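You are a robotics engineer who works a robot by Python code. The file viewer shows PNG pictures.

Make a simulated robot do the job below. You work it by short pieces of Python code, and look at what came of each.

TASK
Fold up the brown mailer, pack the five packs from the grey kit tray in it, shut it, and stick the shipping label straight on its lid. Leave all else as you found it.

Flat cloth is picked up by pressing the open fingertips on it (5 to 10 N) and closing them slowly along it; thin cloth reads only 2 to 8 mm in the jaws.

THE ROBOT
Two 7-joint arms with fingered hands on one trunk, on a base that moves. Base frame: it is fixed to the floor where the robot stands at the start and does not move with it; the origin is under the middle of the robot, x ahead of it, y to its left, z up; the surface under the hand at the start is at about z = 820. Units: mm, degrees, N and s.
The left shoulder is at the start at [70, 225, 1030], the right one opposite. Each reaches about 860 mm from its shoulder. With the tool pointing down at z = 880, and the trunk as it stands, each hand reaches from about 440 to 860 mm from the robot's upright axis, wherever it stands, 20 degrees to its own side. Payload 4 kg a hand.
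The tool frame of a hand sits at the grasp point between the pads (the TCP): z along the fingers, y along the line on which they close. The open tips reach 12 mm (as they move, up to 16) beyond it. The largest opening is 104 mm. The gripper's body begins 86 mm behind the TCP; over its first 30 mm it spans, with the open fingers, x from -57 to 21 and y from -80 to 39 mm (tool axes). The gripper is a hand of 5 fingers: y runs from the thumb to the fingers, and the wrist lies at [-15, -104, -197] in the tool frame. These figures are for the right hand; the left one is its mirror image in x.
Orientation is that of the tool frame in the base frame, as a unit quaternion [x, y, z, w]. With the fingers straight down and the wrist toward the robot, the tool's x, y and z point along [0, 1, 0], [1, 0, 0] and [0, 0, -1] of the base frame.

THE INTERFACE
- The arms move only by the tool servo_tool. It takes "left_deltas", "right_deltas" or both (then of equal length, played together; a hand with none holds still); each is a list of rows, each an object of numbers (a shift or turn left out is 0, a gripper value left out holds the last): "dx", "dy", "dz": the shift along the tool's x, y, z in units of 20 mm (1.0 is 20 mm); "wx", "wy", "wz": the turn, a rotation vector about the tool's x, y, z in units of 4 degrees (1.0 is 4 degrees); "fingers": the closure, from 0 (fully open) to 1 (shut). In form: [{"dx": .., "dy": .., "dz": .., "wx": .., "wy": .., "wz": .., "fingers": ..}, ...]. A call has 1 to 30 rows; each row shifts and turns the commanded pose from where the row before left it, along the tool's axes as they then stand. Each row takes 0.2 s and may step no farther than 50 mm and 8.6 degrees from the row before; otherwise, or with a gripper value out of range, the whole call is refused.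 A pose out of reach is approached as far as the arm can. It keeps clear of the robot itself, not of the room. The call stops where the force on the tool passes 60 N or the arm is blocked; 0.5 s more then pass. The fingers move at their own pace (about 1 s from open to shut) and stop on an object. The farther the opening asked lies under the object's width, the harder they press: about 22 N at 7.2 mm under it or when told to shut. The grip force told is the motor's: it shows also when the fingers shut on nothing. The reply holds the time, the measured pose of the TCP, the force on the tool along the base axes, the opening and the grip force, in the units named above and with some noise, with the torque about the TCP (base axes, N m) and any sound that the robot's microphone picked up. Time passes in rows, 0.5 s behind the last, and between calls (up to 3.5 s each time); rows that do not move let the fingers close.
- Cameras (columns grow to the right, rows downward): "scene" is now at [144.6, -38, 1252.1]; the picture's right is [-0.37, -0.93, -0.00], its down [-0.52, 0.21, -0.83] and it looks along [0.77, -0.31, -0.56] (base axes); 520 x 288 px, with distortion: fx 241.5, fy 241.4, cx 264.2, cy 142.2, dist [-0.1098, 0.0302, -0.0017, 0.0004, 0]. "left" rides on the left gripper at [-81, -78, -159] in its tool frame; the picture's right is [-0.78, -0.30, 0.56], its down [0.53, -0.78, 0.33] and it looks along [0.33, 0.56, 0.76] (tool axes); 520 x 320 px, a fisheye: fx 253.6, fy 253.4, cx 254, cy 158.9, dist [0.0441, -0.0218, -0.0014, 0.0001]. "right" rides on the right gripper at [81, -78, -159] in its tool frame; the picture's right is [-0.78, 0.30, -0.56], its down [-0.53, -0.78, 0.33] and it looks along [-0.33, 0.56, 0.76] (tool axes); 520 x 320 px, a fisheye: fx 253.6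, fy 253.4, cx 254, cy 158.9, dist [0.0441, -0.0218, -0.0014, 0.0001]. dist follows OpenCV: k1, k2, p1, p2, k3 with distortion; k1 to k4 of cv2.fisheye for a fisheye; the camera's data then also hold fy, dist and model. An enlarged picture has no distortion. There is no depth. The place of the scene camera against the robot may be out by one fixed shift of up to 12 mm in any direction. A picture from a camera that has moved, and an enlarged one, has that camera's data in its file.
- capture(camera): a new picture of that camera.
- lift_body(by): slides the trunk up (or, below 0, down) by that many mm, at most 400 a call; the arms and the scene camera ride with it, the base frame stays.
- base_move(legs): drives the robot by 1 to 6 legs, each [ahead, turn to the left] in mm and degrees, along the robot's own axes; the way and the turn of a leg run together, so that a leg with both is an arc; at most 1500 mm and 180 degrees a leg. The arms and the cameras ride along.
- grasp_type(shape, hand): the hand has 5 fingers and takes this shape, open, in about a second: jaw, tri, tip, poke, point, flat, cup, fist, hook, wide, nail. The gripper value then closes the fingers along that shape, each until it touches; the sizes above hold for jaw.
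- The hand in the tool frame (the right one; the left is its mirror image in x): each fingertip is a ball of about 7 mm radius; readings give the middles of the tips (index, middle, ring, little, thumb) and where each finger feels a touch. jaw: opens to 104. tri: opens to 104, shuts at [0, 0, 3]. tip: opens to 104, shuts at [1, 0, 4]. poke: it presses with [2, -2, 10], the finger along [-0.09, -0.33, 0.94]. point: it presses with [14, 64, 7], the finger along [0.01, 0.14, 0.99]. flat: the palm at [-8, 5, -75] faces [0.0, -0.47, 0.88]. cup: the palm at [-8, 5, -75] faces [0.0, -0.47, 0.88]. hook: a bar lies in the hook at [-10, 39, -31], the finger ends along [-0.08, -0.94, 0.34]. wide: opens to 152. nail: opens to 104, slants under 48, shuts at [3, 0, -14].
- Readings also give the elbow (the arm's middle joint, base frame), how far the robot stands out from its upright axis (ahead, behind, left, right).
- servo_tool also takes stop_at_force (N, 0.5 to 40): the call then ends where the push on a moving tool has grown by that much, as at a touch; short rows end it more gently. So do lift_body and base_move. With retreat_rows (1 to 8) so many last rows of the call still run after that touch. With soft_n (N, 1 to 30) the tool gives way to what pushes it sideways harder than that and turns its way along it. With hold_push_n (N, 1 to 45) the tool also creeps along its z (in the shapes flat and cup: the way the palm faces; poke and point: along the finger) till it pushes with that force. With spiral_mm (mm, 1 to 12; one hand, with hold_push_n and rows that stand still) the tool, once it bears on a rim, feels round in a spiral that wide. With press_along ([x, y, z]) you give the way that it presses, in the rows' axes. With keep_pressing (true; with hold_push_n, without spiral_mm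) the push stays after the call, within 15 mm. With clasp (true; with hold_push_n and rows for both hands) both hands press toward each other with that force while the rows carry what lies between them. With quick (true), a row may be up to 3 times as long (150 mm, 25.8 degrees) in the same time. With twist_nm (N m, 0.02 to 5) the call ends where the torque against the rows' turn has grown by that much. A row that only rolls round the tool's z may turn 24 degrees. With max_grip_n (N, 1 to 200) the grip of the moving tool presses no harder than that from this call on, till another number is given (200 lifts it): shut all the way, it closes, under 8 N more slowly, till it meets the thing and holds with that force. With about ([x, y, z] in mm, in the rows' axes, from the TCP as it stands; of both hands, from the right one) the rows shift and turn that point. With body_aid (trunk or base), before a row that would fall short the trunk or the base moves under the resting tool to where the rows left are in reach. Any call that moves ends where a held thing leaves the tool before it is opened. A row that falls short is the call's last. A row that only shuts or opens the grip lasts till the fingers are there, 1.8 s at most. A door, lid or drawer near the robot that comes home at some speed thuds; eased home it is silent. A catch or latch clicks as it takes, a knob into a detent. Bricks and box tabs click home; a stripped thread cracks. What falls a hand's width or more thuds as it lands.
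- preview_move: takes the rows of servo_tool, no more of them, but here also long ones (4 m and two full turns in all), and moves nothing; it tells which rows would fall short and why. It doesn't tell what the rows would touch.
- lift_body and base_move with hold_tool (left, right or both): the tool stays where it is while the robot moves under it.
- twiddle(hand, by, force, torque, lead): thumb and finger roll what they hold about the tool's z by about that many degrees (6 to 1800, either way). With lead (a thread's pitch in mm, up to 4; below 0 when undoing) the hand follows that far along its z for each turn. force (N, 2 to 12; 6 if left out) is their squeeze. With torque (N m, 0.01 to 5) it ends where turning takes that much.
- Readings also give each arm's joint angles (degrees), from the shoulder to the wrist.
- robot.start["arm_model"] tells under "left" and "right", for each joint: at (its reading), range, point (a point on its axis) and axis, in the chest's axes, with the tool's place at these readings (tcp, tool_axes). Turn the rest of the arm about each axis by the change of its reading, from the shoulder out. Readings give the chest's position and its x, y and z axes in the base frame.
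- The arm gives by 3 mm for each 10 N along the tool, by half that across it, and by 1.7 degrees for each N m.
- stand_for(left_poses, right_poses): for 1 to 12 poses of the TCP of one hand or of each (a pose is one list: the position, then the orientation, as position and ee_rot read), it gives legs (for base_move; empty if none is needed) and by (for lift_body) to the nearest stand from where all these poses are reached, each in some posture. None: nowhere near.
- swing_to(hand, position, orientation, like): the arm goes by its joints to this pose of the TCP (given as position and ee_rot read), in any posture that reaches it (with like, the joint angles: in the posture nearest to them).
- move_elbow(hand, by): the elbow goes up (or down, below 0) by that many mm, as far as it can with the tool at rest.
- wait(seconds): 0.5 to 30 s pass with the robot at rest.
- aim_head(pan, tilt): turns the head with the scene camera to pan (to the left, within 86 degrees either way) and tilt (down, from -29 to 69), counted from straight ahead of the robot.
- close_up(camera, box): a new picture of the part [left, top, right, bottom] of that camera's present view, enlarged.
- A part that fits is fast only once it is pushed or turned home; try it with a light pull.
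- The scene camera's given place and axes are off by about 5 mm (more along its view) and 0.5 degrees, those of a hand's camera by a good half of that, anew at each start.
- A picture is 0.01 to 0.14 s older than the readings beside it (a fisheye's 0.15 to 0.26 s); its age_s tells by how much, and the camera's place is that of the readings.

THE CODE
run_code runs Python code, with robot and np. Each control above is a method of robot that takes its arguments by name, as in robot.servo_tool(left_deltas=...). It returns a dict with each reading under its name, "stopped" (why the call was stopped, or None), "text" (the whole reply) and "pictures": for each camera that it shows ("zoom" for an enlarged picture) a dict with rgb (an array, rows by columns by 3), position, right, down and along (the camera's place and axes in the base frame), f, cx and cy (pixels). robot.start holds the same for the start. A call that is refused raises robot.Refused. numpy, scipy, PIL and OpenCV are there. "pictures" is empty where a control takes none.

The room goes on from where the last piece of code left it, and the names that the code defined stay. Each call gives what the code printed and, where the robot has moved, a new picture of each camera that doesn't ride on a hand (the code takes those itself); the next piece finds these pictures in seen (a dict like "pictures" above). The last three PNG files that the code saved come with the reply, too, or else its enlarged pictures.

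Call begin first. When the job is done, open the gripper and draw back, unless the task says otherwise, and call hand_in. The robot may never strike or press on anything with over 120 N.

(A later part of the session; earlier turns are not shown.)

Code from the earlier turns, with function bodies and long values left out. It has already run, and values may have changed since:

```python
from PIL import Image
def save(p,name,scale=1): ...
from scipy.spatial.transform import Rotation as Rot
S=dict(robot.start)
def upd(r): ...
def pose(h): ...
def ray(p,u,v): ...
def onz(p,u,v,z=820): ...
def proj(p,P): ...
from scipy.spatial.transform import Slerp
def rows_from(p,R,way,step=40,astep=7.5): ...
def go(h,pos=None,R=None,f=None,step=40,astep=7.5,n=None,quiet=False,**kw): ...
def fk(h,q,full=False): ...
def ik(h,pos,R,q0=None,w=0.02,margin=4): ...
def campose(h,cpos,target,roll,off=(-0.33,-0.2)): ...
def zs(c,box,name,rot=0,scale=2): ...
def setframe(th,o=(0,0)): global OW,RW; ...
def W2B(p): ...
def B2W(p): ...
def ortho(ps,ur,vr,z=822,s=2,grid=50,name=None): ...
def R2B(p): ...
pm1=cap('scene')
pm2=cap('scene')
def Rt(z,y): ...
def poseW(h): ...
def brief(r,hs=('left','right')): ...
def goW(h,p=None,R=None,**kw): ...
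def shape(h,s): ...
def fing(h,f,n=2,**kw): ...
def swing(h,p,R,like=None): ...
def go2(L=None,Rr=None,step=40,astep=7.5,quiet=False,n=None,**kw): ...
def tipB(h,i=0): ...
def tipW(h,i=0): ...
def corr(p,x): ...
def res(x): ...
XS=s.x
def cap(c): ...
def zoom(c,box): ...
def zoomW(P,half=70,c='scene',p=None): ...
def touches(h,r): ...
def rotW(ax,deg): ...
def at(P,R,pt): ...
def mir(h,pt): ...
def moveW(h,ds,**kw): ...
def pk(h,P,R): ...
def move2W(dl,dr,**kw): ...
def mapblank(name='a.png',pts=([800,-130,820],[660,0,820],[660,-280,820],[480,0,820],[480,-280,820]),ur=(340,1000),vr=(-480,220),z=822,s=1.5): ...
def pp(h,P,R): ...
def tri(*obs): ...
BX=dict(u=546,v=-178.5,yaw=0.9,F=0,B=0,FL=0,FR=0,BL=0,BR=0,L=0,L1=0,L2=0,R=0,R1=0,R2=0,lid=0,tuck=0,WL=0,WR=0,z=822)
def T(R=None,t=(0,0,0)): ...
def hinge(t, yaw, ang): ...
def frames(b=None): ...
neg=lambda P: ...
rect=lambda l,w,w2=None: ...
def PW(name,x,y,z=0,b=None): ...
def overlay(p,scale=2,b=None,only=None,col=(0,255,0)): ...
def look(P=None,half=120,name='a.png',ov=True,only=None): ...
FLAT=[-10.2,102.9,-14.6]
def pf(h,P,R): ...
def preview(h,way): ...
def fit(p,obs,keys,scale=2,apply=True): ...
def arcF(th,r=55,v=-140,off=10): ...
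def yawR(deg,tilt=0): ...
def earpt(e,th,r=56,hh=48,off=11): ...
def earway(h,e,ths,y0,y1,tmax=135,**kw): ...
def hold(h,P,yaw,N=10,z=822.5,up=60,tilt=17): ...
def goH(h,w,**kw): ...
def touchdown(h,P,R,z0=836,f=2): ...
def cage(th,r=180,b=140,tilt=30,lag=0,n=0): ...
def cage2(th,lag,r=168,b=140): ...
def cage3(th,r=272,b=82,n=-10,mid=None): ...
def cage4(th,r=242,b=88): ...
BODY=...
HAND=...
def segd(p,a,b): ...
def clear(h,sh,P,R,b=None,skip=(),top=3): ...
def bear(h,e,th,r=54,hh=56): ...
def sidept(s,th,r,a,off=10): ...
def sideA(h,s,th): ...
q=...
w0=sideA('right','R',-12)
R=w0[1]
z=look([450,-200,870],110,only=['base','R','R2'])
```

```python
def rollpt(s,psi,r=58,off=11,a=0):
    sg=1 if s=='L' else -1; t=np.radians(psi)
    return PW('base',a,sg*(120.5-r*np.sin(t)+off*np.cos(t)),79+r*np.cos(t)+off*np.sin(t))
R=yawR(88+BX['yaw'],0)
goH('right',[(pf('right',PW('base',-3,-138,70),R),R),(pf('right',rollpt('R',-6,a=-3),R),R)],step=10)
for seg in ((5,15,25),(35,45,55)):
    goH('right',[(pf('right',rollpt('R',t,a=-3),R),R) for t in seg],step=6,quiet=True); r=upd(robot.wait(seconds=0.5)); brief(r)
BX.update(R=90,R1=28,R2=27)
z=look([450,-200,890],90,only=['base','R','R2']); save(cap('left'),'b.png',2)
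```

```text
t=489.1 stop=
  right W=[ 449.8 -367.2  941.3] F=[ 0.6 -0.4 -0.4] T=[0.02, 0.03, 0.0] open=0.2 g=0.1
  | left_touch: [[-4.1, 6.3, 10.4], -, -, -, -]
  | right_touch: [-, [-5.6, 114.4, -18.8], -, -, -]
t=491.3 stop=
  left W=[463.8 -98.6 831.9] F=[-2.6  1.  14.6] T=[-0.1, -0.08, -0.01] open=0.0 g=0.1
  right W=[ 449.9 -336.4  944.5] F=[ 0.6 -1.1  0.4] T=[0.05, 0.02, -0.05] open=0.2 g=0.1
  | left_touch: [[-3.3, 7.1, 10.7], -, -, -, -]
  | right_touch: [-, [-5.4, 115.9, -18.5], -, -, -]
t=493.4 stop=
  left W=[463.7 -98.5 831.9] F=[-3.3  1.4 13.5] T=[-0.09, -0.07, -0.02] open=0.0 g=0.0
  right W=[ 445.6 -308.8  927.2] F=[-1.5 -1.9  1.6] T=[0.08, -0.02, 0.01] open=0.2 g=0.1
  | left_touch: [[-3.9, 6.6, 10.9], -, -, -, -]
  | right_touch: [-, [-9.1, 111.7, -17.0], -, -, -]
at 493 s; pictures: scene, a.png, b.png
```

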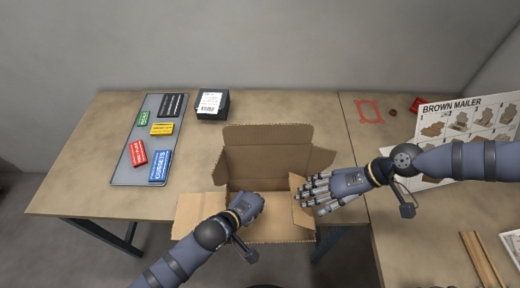

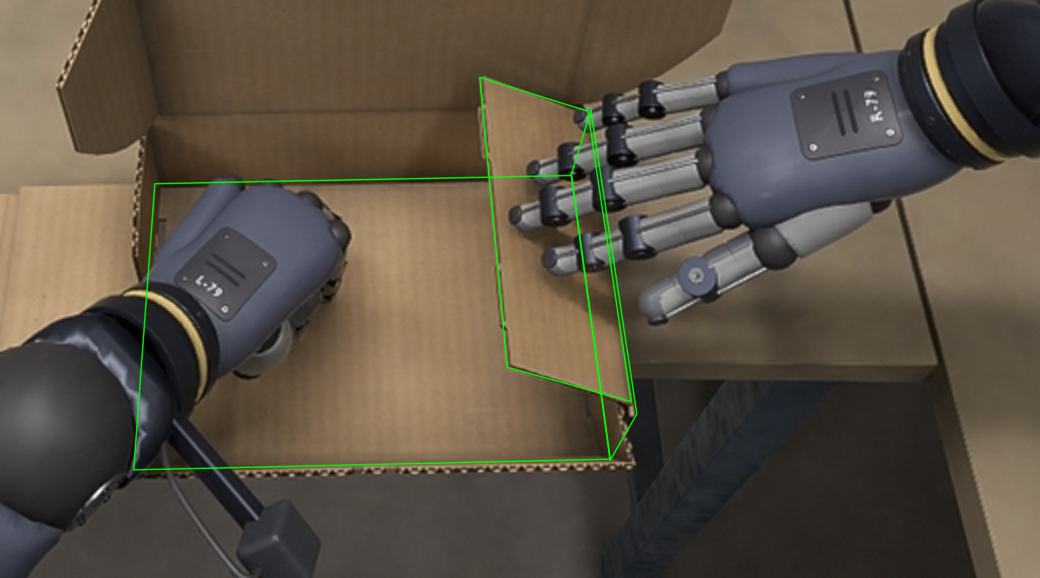

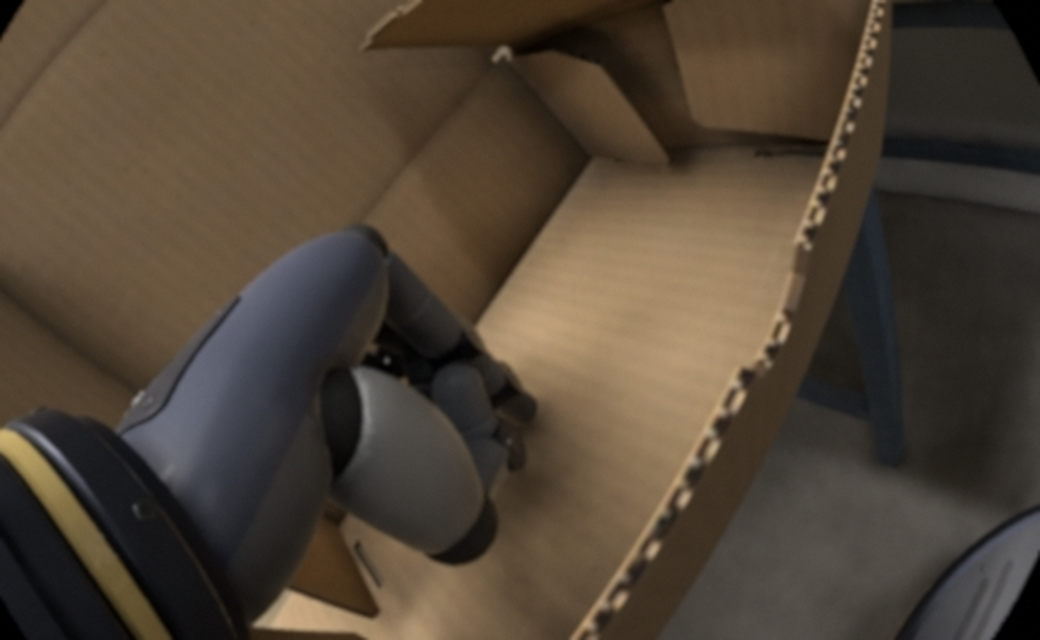

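```python
goH('right',[(pf('right',rollpt('R',t,a=-3),R),R) for t in (65,75,85,95)],step=6,quiet=True); r=upd(robot.wait(seconds=0.5)); brief(r)
BX.update(R=90,R1=48,R2=47)
z=look([450,-200,890],90,only=['base','R','R2']); save(cap('left'),'b.png',2); save(cap('right'),'c.png',2)
```

```text
t=495.9 stop=
  left W=[463.6 -98.5 831.9] F=[-3.1  2.1 13.2] T=[-0.09, -0.06, -0.01] open=0.0 g=0.0
  right W=[ 448.3 -289.6  896.4] F=[-0.7 -3.1  5.6] T=[0.64, -0.06, -0.01] open=0.2 g=0.1
  | left_touch: [[-4.3, 6.7, 11.8], -, -, -, -]
  | right_touch: [-, [-11.1, 107.0, -14.7], -, -, -]
at 496 s; pictures: scene, a.png, b.png, c.png
```

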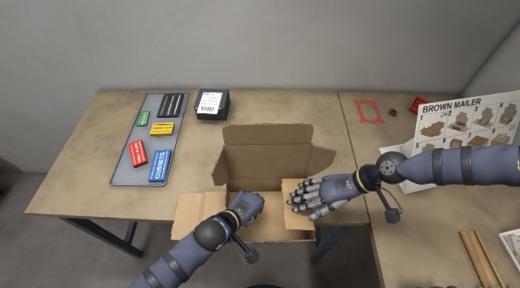

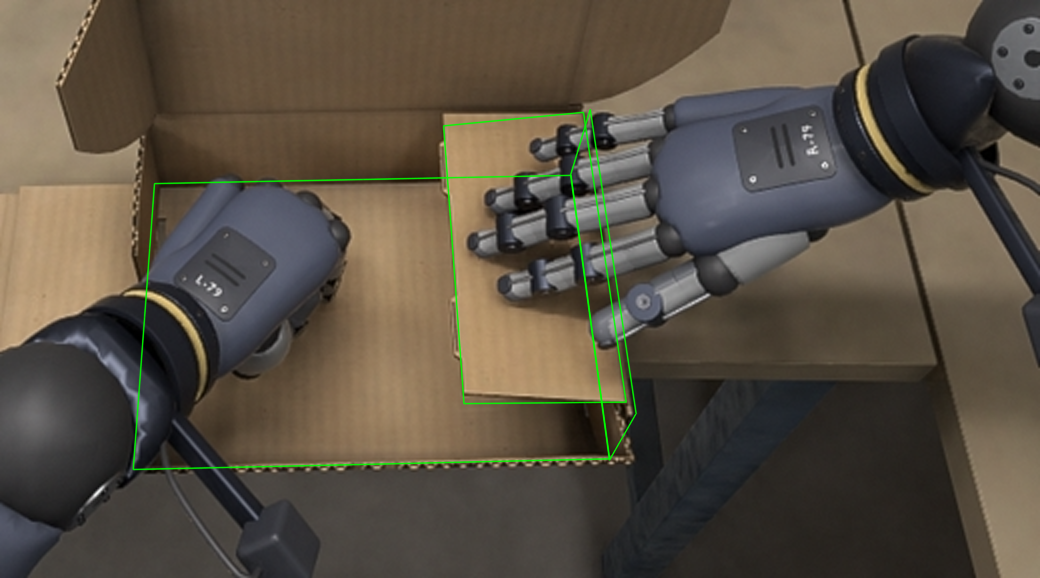

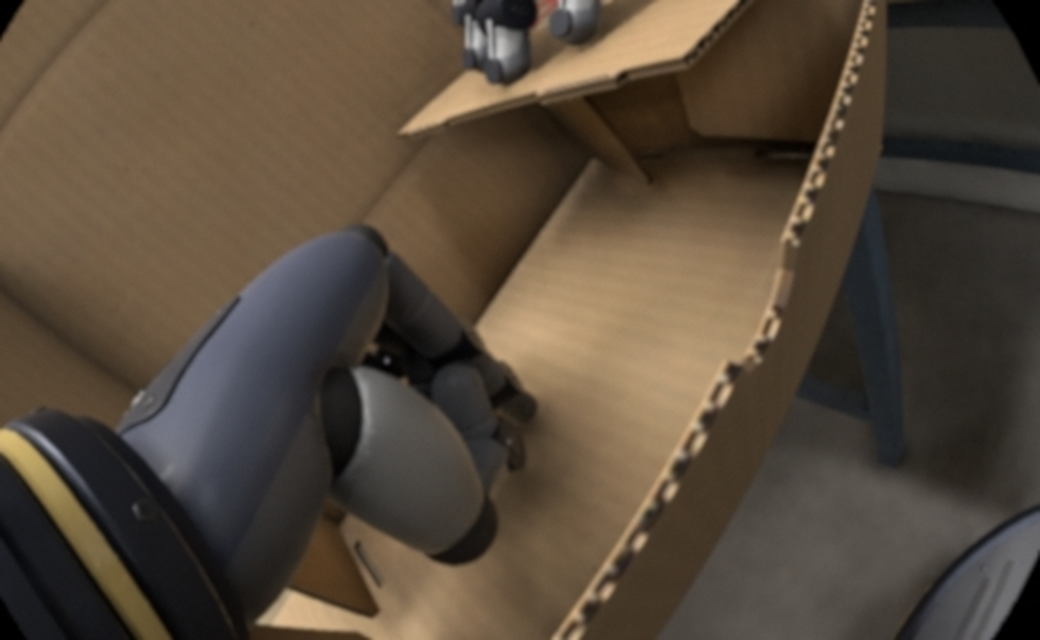

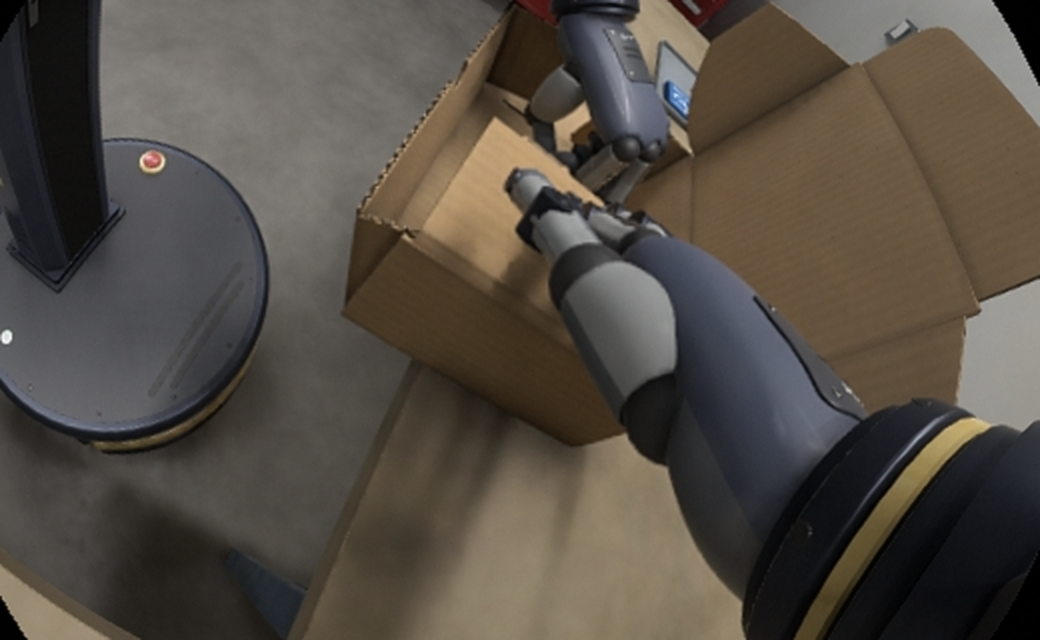

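```python
zs('left',[190,0,450,130],'a.png')
zs('right',[150,60,330,230],'b.png')
goH('right',[(pf('right',rollpt('R',t,a=-3),R),R) for t in (80,60,40,20)]+[(pf('right',PW('base',-3,-150,140),R),R),(pf('right',PW('base',-3,-200,130),R),R)],step=12)
z=look([450,-200,890],90,only=['base'],name='c.png')
```

```text
t=499.6 stop=
  right W=[ 449.7 -430.2  937.1] F=[-0.1  0.8  0.3] T=[-0.02, -0.01, 0.01] open=0.2 g=0.0
  | left_touch: [[-4.2, 5.9, 10.9], -, -, -, -]
at 500 s; pictures: scene, a.png, b.png, c.png
```

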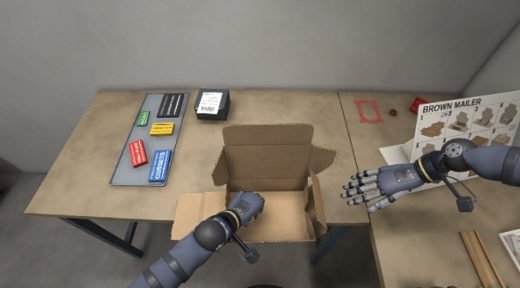

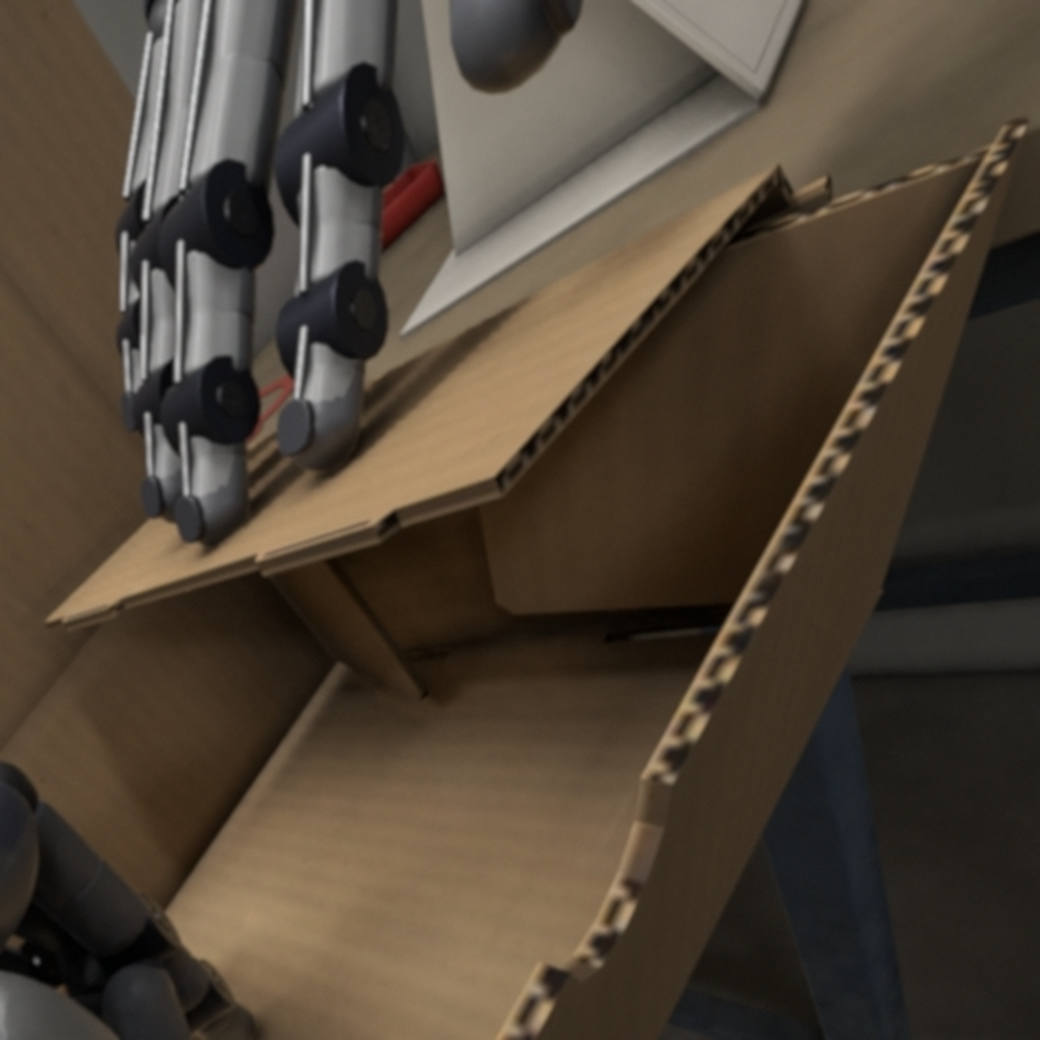

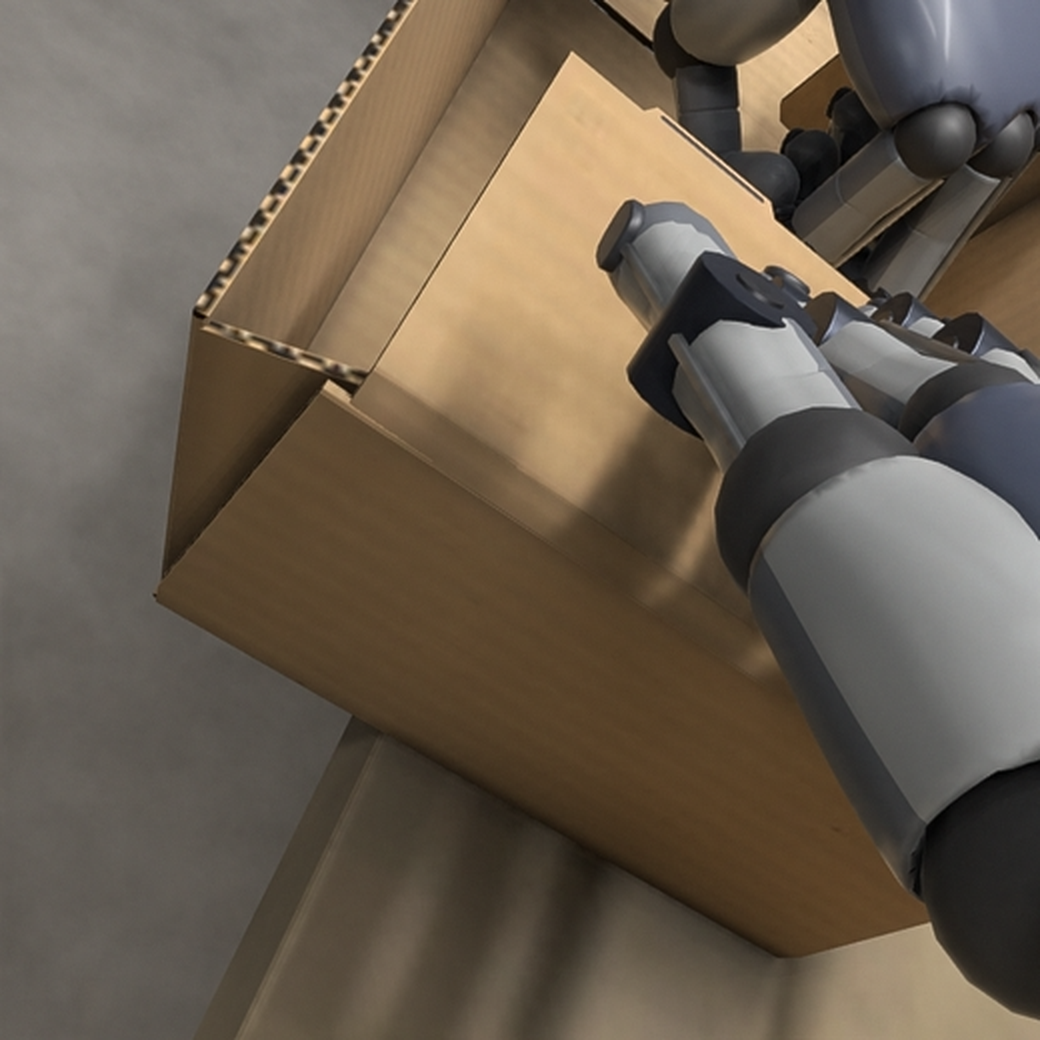

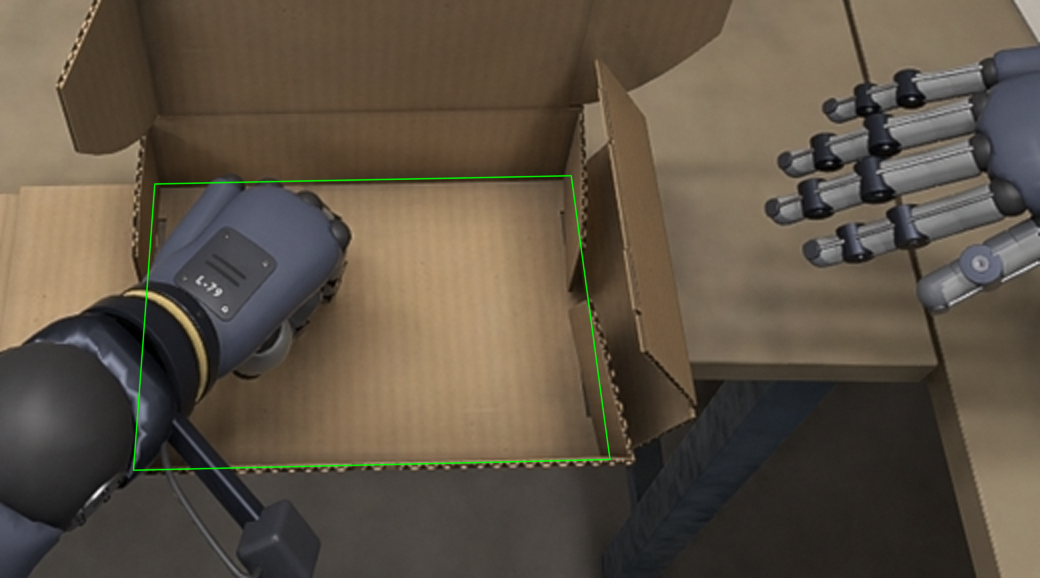

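```python
BX.update(R=58,R1=30,R2=30)
fit(z,[('R',79,-81,692,417),('R2',76,-74,641,350),('R2',76,74,597,60),('R2',0,-77,694,404),('BR',75,60,585,250),('FR',75,-60,589,301),('F',78,120.5,633,463),('F',78,-120.5,110,470)][:-1],['R','R1','R2','BR','FR','F'])
Q=PW('base',14,-10,0); Rr_=yawR(20,17)
for dz in (0,50,110): print(clear('right','poke',pk('right',[Q[0]-dz*0.3,Q[1],830+dz],Rr_),Rr_,skip=('base',)))
Pl,Rl_=poseW('left')
goH('left',[(Pl+[-8,0,30],Rl_),(Pl+[-35,0,115],Rl_),([370,110,940],yawR(-25,5))],quiet=True,step=30)
goH('right',[([400,-420,1020],yawR(70))],quiet=True)
shape('right','poke'); shape('left','flat')
P=pk('right',[Q[0]-60,Q[1],1010],Rr_)
q,e,a=ik('right',W2B(P),RW*Rr_,[40,40,-60,110,30,-70,40]); pts=fk('right',q,True)[2]; print(q,e,B2W(pts[3]),B2W(pts[5]),S['right_joint angles'])
```

```text
{'R': 69.3, 'R1': 17.2, 'R2': 32.4, 'BR': 95.3, 'FR': 99.0, 'F': 74.1} res [ 0.9 -1.2  0.6 -0.  -1.8 -3.9  1.1 -1.1  0.6 -9.7  0.   0.   2.2 -0.2]
[(22.8, 'cuff', 'F'), (23.0, 'cuff', 'R2'), (24.3, 'wrist', 'R2')]
[(30.7, 'cuff', 'R2'), (32.6, 'palm4', 'R2'), (36.6, 'thmcp', 'F')]
[(56.5, 'pip4', 'R2'), (65.6, 'dip3', 'R2'), (68.4, 'thmcp', 'F')]
[ 19.3  31.1 -72.3 138.1 -17.9 -83.9  58.5] 0.0067220566097854935 [ 234.3 -500.2 1076.3] [ 268.8 -206.2 1171. ] [91.3, 93.6, -119.0, 126.2, -76.5, 39.8, 127.5]
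at 506 s; pictures: scene
```

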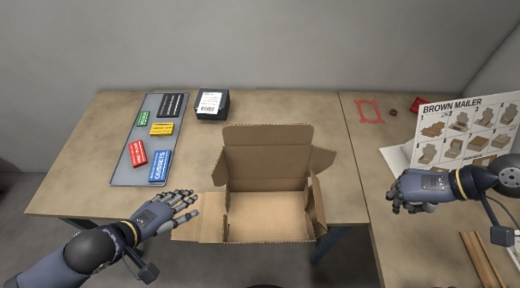

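```python
way=[([400,-300,1030],yawR(45,8)),(pk('right',[Q[0]-30,Q[1],985],Rr_),Rr_),(pk('right',[Q[0]-15,Q[1],880],Rr_),Rr_),(pk('right',[Q[0],Q[1],832],Rr_),Rr_)]
preview('right',way)
p_,R_=poseW('right')
for w in way[:2]:
    for t in np.linspace(0,1,4):
        Rm=Slerp([0,1],Rot.concatenate([R_,w[1]]))(t); print(clear('right','poke',p_+(np.array(w[0])-p_)*t,Rm,top=1),end=' ')
    p_,R_=np.array(w[0]),w[1]
```

```text
right hand would fall short: row 4, 5, 6 (row 4: joint 4, 5, 7 at its end (1 is at the shoulder); short by 89.0 mm and 14.0 degrees; another posture of the arm reaches the last pose; with body_aid the robot looks for a place from which the rows are in reach)
right fingertips at the last pose, as now bent (base frame): [[410.0, -275.0, 832.0], [391.0, -286.0, 879.0], [386.0, -303.0, 885.0], [384.0, -315.0, 892.0], [393.0, -271.0, 873.0]]
[(162.9, 'pip3', 'WR')] [(133.2, 'dip1', 'R2')] [(102.2, 'dip1', 'R2')] [(78.4, 'dip1', 'R2')] [(78.4, 'dip1', 'R2')] [(50.7, 'dip1', 'R2')] [(59.7, 'thip', 'R2')] [(80.8, 'pip4', 'R2')]
at 506 s; pictures: scene
```

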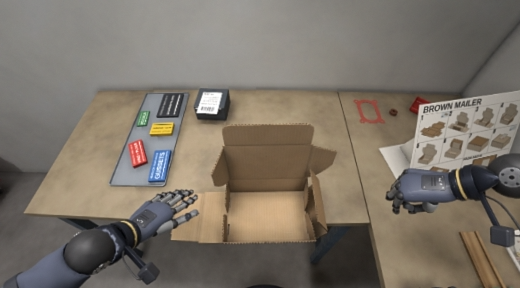

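```python
r=upd(robot.base_move(legs=[[-60,0]])); print(B2W([*S['robot x, y, heading'][:2],0]),r['stopped'])
goH('right',[([380,-430,1120],yawR(70))])
P,R=np.array([400,-390,1120.]),yawR(55)
q,e,a=ik('right',W2B(P),RW*R,[50,60,-65,120,70,-60,0]); pts=fk('right',q,True)[2]; print(q,e,B2W(pts[3]),B2W(pts[5]),S['right_joint angles'])
swing('right',P,R,q)
way=[([400,-280,1040],yawR(40,8)),(pk('right',[Q[0]-30,Q[1],985],Rr_),Rr_),(pk('right',[Q[0]-15,Q[1],880],Rr_),Rr_),(pk('right',[Q[0],Q[1],832],Rr_),Rr_)]
preview('right',way)
```

```text
[  -4.2 -124.7    0. ] None
t=508.7 stop=
  right W=[ 385.  -431.6 1118.2] F=[-0.1 -0.3  0.1] T=[0.01, -0.01, 0.01] open=0.2 g=0.0
[ 53.5  86.3 -58.9 128.5  94.7 -51.3 -16.3] 0.0061129780656717725 [ 110.3 -678.  1334.3] [ 352.3 -484.  1317.2] [98.9, 90.8, -105.2, 121.4, -66.8, 57.3, 132.4]
t=513.1 stop=
  right W=[ 400.7 -390.8 1122.8] F=[-0.2  0.3  0.8] T=[0.0, 0.02, 0.07] open=0.2 g=0.1
   q [78.3, 87.1, -84.2, 128.6, 95.6, -49.8, -16.5] elbow [ 109.1 -677.4 1345.1]
every row is in reach
right fingertips at the last pose, as now bent (base frame): [[407.0, -274.0, 829.0], [388.0, -286.0, 876.0], [383.0, -302.0, 883.0], [381.0, -314.0, 889.0], [390.0, -271.0, 870.0]]
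at 513 s; pictures: scene
```

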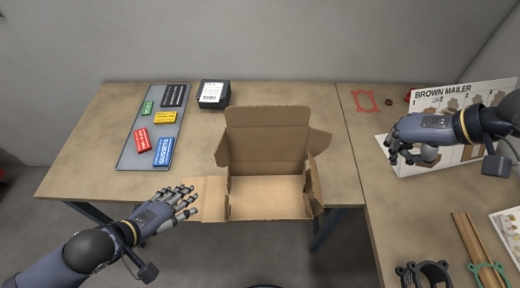

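```python
o1,d1=ray(corr(pm1,XS),170,40); o2,d2=ray(corr(pm2,XS),330,40)
t=np.linalg.solve(np.array([d1[:2],-d2[:2]]).T,(o2-o1)[:2]); print('monitor edge',B2W(o1+t[0]*d1))
goH('right',way[:3],step=30,quiet=True); hold('right',Q,20,N=15,up=20); print(B2W(S['right_elbow']))
w0=sideA('left','L',-12); R=w0[1]; t0=w0[0]+R.apply(mir('left',FLAT)); print(t0)
goH('left',[(pf('left',[345,t0[1],880],R),R),(pf('left',[345,t0[1],775],R),R)],step=20); print(S['left_joint angles'],B2W(S['left_elbow']))
goH('left',[w0],step=12)
for seg in ((0,10,20),(30,40,48)):
    goH('left',[sideA('left','L',t) for t in seg],step=7,quiet=True); r=upd(robot.wait(seconds=0.5)); brief(r)
BX.update(L=52)
z=look([450,-80,870],130,only=['base','L','L2'])
```

```text
monitor edge [  32.7 -792.  1527.7]
t=519.6 stop=
  right W=[ 474.  -138.5  832.3] F=[ 0.1 -2.5 15.5] T=[0.06, -0.05, 0.01] open=0.2 g=0.0
  | right_touch: [[4.9, 1.1, 9.6], -, -, -, -]
[ 245.2 -481.7 1098.5]
[400.1  72.8 779.9]
t=522.4 stop=
  left W=[241.9  84.7 757.5] F=[-0.3  0.1  0.6] T=[-0.03, 0.02, 0.01] open=0.0 g=0.1
  | right_touch: [[6.5, -2.3, 9.1], -, -, -, -]
[-37.2, 27.7, -18.9, 109.7, -6.8, -30.3, 26.0] [-103.4  244.7 1103. ]
t=523.9 stop=
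  left W=[297.7  86.9 765.7] F=[-0.9  0.  -0.3] T=[-0.03, -0.02, 0.05] open=0.0 g=0.0
  | left_touch: [-, [10.3, 75.3, -61.4], -, -, -]
  | right_touch: [[6.2, -2.5, 9.4], -, -, -, -]
t=526.2 stop=
  left W=[299.6  94.4 810.6] F=[-3.1  1.9 -2.7] T=[0.01, 0.03, 0.02] open=0.0 g=0.0
  right W=[ 478.1 -137.6  832.5] F=[ 4.7  0.6 14.7] T=[0.1, -0.04, -0.04] open=0.2 g=0.0
  | left_touch: [[-14.7, 75.8, -43.7], -, -, -, -]
  | right_touch: [[5.8, -2.5, 8.9], -, -, -, -]
t=528.9 stop=
  left W=[323.3 114.4 838.7] F=[ 0.7  1.7 -1.8] T=[-0.02, 0.02, 0.09] open=0.0 g=0.1
  right W=[ 478.3 -136.9  831.8] F=[ 3.6 -0.8 15.2] T=[0.08, 0.02, -0.02] open=0.2 g=0.1
  | left_touch: [[-16.5, 98.6, -30.2], -, -, -, -]
  | right_touch: [[6.6, -2.4, 8.9], -, -, -, -]
at 529 s; pictures: scene, a.png
```

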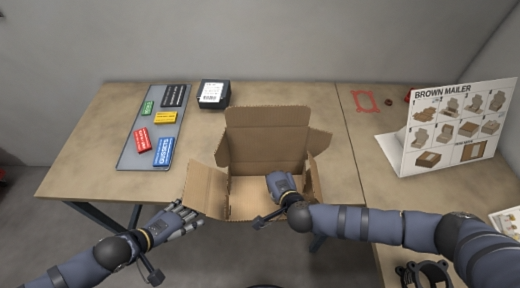

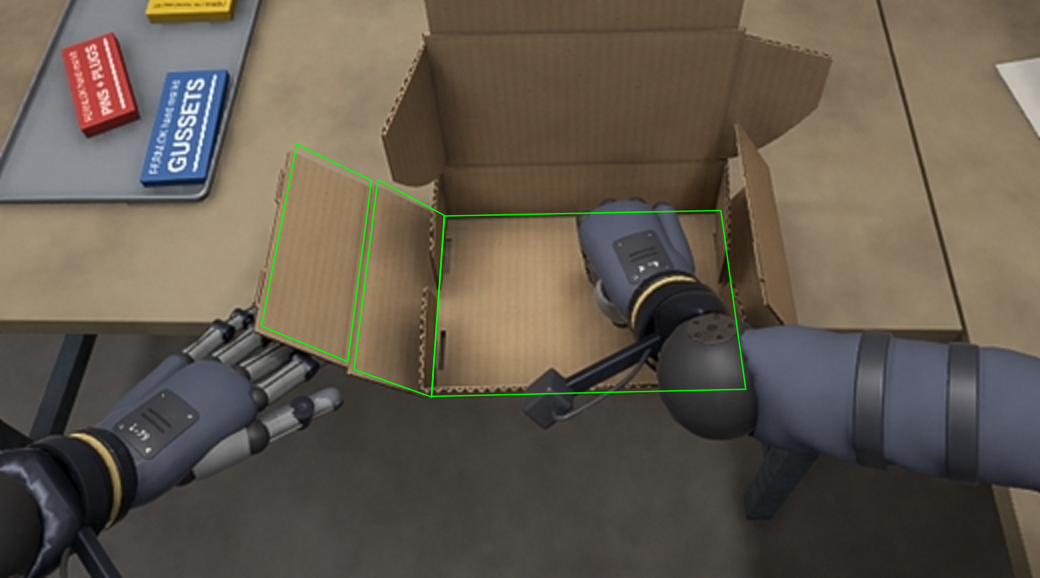

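```python
goH('left',[sideA('left','L',t) for t in (55,62,68)],step=9,astep=5)
w=[sideA('left','L',t) for t in (60,50,42)]
goH('left',w+[(w[-1][0]+[-60,20,0],w[-1][1]),([300,110,930],yawR(-20))],step=20,quiet=True)
Pr,Rr_=poseW('right')
goH('right',[(Pr+[-8,0,30],Rr_),(Pr+[-35,0,150],Rr_),([400,-280,1040],yawR(40,8)),([430,-400,1020],yawR(65,8))],quiet=True,step=30)
shape('left','jaw'); fing('left',0.55); shape('right','jaw'); fing('right',0.4)
BX.update(L=48)
z=look([470,-125,880],130)
print(S['left_joint angles'],S['right_joint angles'],S['right_fingertips'])
```

```text
t=531.2 stop=
  left W=[379.3 122.8 857.7] F=[ 0.7  1.5 -1.7] T=[0.07, 0.03, -0.01] open=96.2 g=0.1
  | left_touch: [[-16.2, 102.8, -23.2], -, -, -, -]
  | right_touch: [[5.6, -3.0, 8.7], -, -, -, -]
[-29.4, 56.7, -17.4, 137.3, 13.6, -51.2, 34.1] [66.8, 79.9, -93.2, 111.1, 115.5, -34.0, -56.7] [[6.0, 38.0, 3.7], [-10.8, 39.2, 3.7], [-28.7, 38.4, 0.8], [-42.3, 39.7, -11.7], [0.0, -38.4, 2.9]]
at 544 s; pictures: scene, a.png
```

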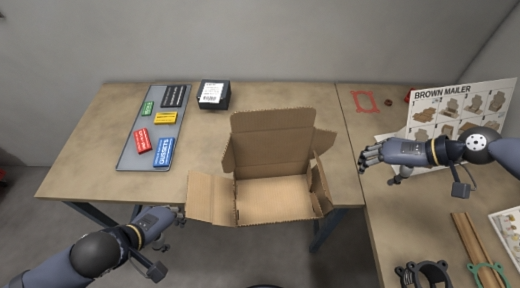

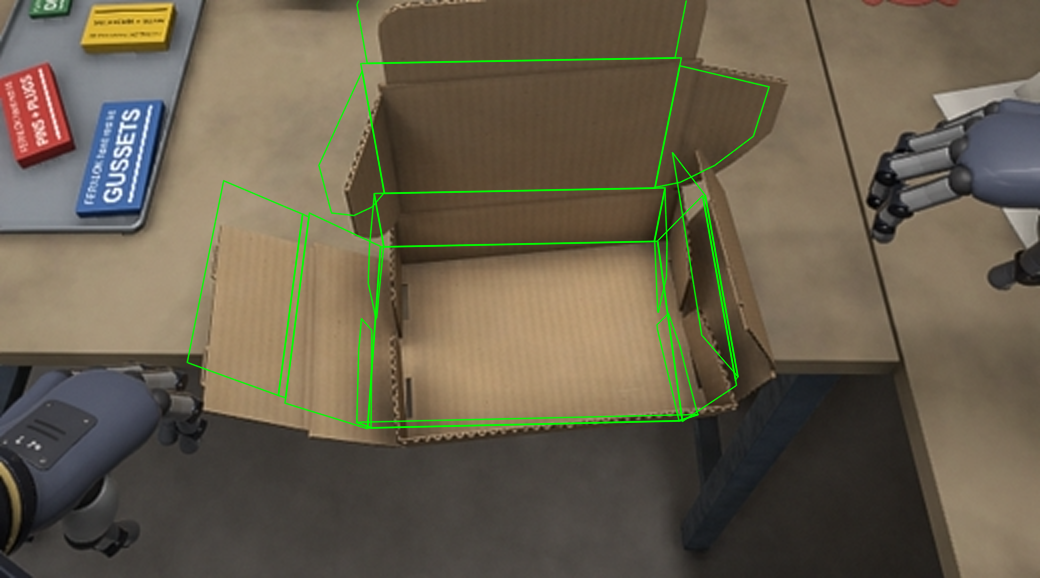

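```python
fit(z,[('base',80.5,123.5,402,262),('F',78,-120.5,396,441),('F',78,120.5,736,408),('lid',155,112,383,86),('lid',155,-112,700,62),('L',79,81,308,436),('L2',76,74,203,409),('L2',76,-74,220,226),('WR',69,122,787,82),('WL',69,-122,345,187),('R',79,-81,773,377),('R2',76,74,698,151)],['u','v','yaw','F','B','lid','L','L2','WL','R','R2'])
Pl,Rl_=poseW('left'); print(Pl)
goH('left',[(Pl+[-30,30,10],Rl_),(Pl+[-30,30,90],Rl_)],step=15,quiet=True)
z=look([470,-125,880],130)
```

```text
{'u': 451.1, 'v': -149.7, 'yaw': 6.1, 'F': 75.3, 'B': 68.4, 'lid': 26.9, 'L': 34.4, 'L2': 4.8, 'WL': 62.8, 'R': 69.4, 'R2': 30.5} res [-3.2 -0.1  1.7 -0.9  2.7  0.4  0.4 -1.2  2.2  0.  -0.4  0.1 -2.8  0.7  1.3 -2.4 -1.7 -1.5 -0.8  2.1  0.6  2.1 -0.5 -1.4]
[299.5 107.9 930.5]
at 545 s; pictures: scene, a.png
```

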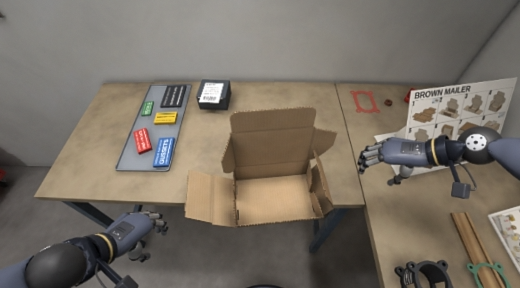

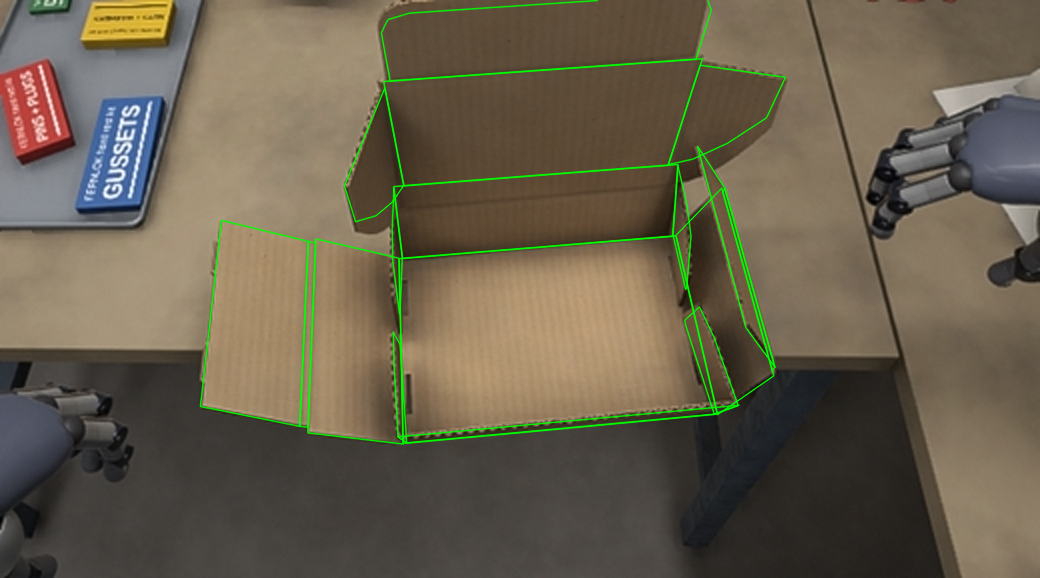

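```python
fit(z,[('lid',0,112,402,207),('lid',155,112,383,82),('lid',155,-112,700,58),('WL',69,-122,345,183)],['B','lid','WL'])
G=PW('F',50,0,-1); Rg=yawR(BX['yaw'],12)
goH('left',[([300,20,1000],yawR(-10,5)),(G-Rg.apply([0,0,80]),Rg)],step=30); print(S['left_joint angles'],B2W(S['left_elbow']))
goH('left',[(G,Rg)],step=15)
r=fing('left',1.0,n=6,max_grip_n=12); brief(r,('left',))
P,R=poseW('left')
Gt=PW('F',50,0,-1,dict(BX,u=535,v=-125,yaw=0,F=86)); Rgt=yawR(0,4)
goH('left',[((P+Gt)/2+[0,0,-0.5],yawR(3,10)),(Gt,Rgt)],step=7)
BX.update(u=535,v=-125,yaw=0,F=86)
upd(robot.aim_head(pan=0,tilt=48))
z=look([545,-125,880],110)
```

```text
{'B': 87.1, 'lid': 0.3, 'WL': 65.1} res [ 1.4  0.1 -0.8 -2.5  4.3 -1.5 -0.7  2.2]
t=545.9 stop=
  left W=[271.1 136.  961.7] F=[0.1 0.3 0. ] T=[0.0, -0.04, -0.01] open=45.9 g=0.0
  | left hand out of reach, approached as far as the arm can: row 1 (row 1: joint 4 at its end (1 is at the shoulder); short by 23.0 mm and 2.0 degrees)
[-49.0, 66.2, -0.5, 143.7, 13.8, -45.5, 40.9] [ -28.2  401.6 1246.4]
t=550.7 stop=
  left W=[ 356.5 -161.6  871.3] F=[-0.8  1.1  0.4] T=[-0.01, 0.03, 0.0] open=45.9 g=0.0
  | left_touch: [-, -, [21.9, 43.4, -12.8], -, -]
t=553.7 stop=
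  left W=[ 356.8 -161.2  871.9] F=[-0.5  0.6  0.7] T=[-0.04, -0.0, 0.09] open=0.7 g=11.6
  | left_touch: [[-6.4, 0.9, 5.3], [14.3, -0.7, 3.2], -, -, [1.2, -3.4, 2.3]]
t=557.4 stop=
  left W=[ 450.9 -122.9  870.9] F=[-2.1  0.1  4.4] T=[0.0, 0.03, -0.03] open=0.0 g=11.9
  | left_touch: [[-5.3, -0.5, 3.7], [13.1, 1.2, 4.0], -, -, [0.4, -4.2, 1.8]]
at 558 s; pictures: scene, a.png
```

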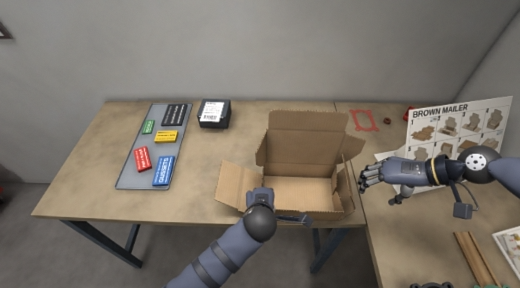

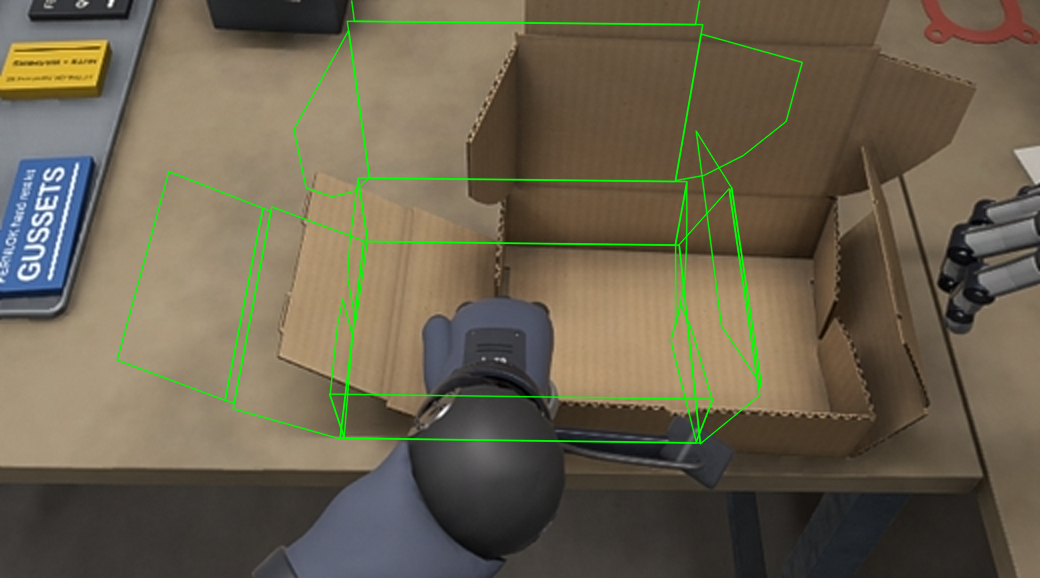

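```python
_go2=go2
def go2(L=None,Rr=None,tol=7,**kw):
    r=_go2(L,Rr,**kw)
    if 'stop_at_force' not in kw:
        for h,w in(('left',L),('right',Rr)):
            if w is None or w[-1][0] is None: continue
            e=np.linalg.norm(poseW(h)[0]-np.array(w[-1][0]))
            if r['stopped'] or e>tol or 'out of reach' in r['text']:
                brief(r); raise RuntimeError('%s move fell short by %.1f mm'%(h,e))
    return r
fit(z,[('base',80.5,-120.5,813,257),('F',78,120.5,874,417),('lid',155,112,517,35),('lid',155,-112,878,46),('lid',0,112,513,190),('L2',76,74,279,356),('L2',76,-74,316,174),('WR',69,122,977,86),('WL',69,-122,469,139),('R',79,-81,926,413),('R2',76,74,864,147),('L',79,81,387,403),('FR',75,-60,837,320),('BR',75,60,836,294)],['u','v','yaw','F','B','lid','L','L2','WL','R','R2','FR','BR'])
Image.fromarray(overlay(z,2)).save('a.png'); save(cap('left'),'b.png',2); Image.fromarray(overlay(cap('right'),2)).save('c.png')
```

```text
{'u': 529.3, 'v': -228.8, 'yaw': -2.2, 'F': 85.6, 'B': 89.0, 'lid': 0.2, 'L': 37.2, 'L2': -3.4, 'WL': 67.5, 'R': 67.2, 'R2': 31.4, 'FR': 98.0, 'BR': 96.0} res [ 1.   0.5  2.1  0.1 -0.6 -3.   0.6 -0.4  1.9 -6.5 -2.5  1.4 -0.  -3.7 -2.4 -0.9 -1.3  3.5  0.8  1.8 -0.5 -2.2  2.2  2.9 -0.1 -1.3 -0.6  4.7]
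at 558 s; pictures: a.png, b.png, c.png
```

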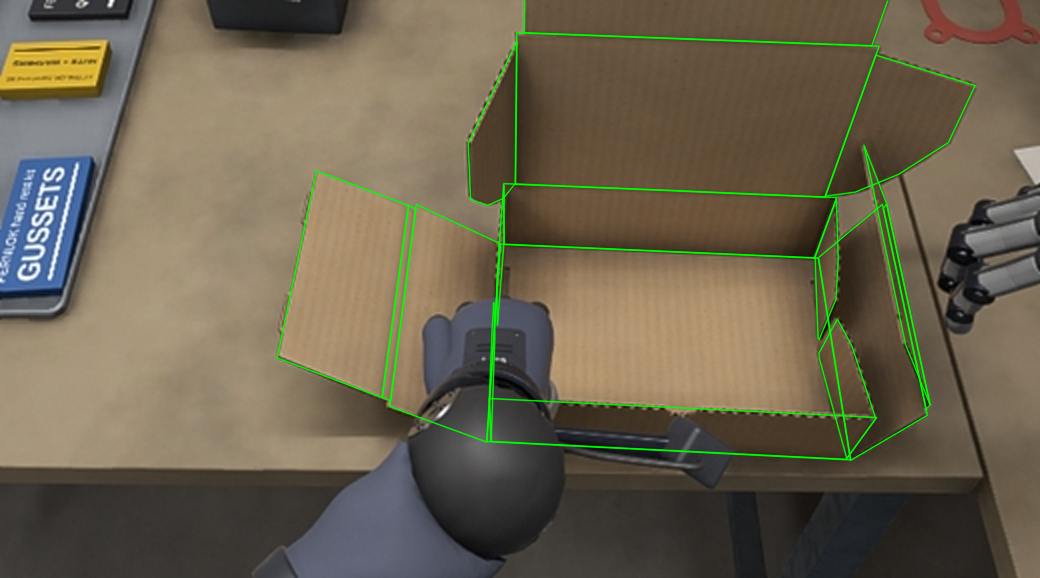

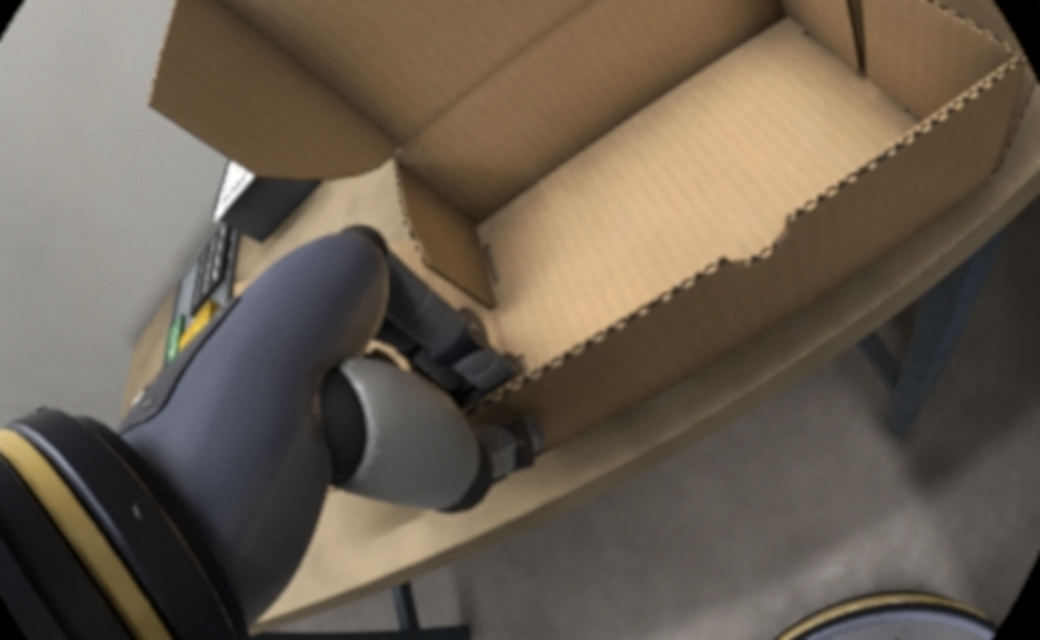

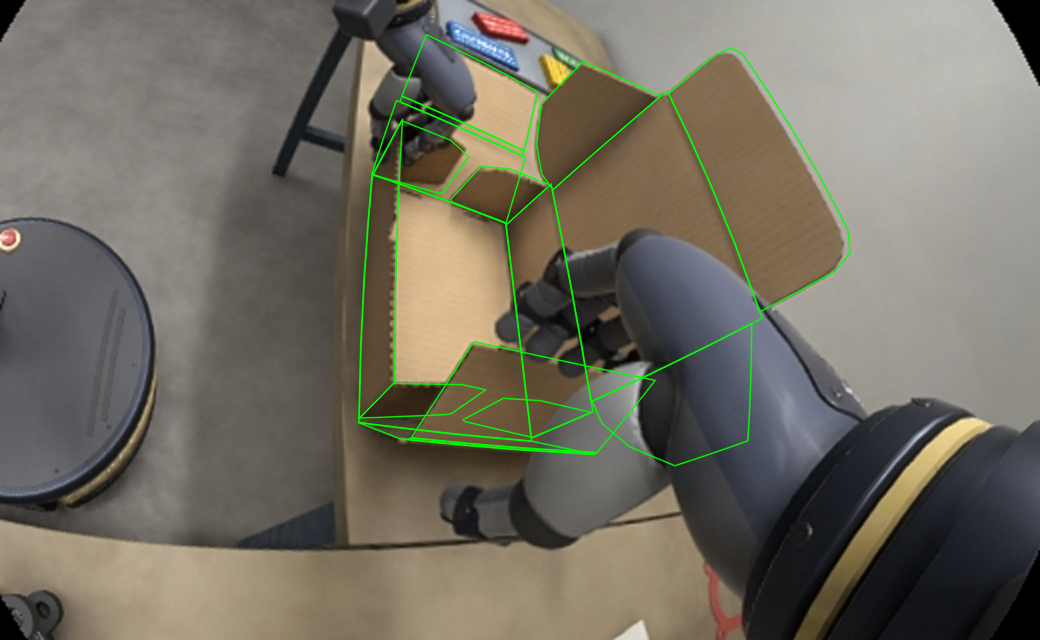

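```python
P,R=poseW('left'); goH('left',[(P+[0,0,1.5],R)],quiet=True)
r=fing('left',0.72,n=4); brief(r,('left',))
P,R=poseW('left'); goH('left',[(P+[-4,0,75],R)],step=10)
fing('left',0.55)
z=look([545,-200,880],110)
```

```text
t=561.3 stop=
  left W=[ 451.1 -123.1  871.2] F=[0.3 0.2 0.5] T=[-0.02, 0.03, 0.0] open=28.4 g=0.0
  | left_touch: [-, [18.5, 36.8, -11.4], [21.3, 37.1, -15.9], -, -]
t=563.4 stop=
  left W=[ 446.3 -124.2  947.7] F=[ 0.5  0.5 -0.1] T=[0.0, 0.02, 0.0] open=28.3 g=0.0
at 565 s; pictures: scene, a.png
```

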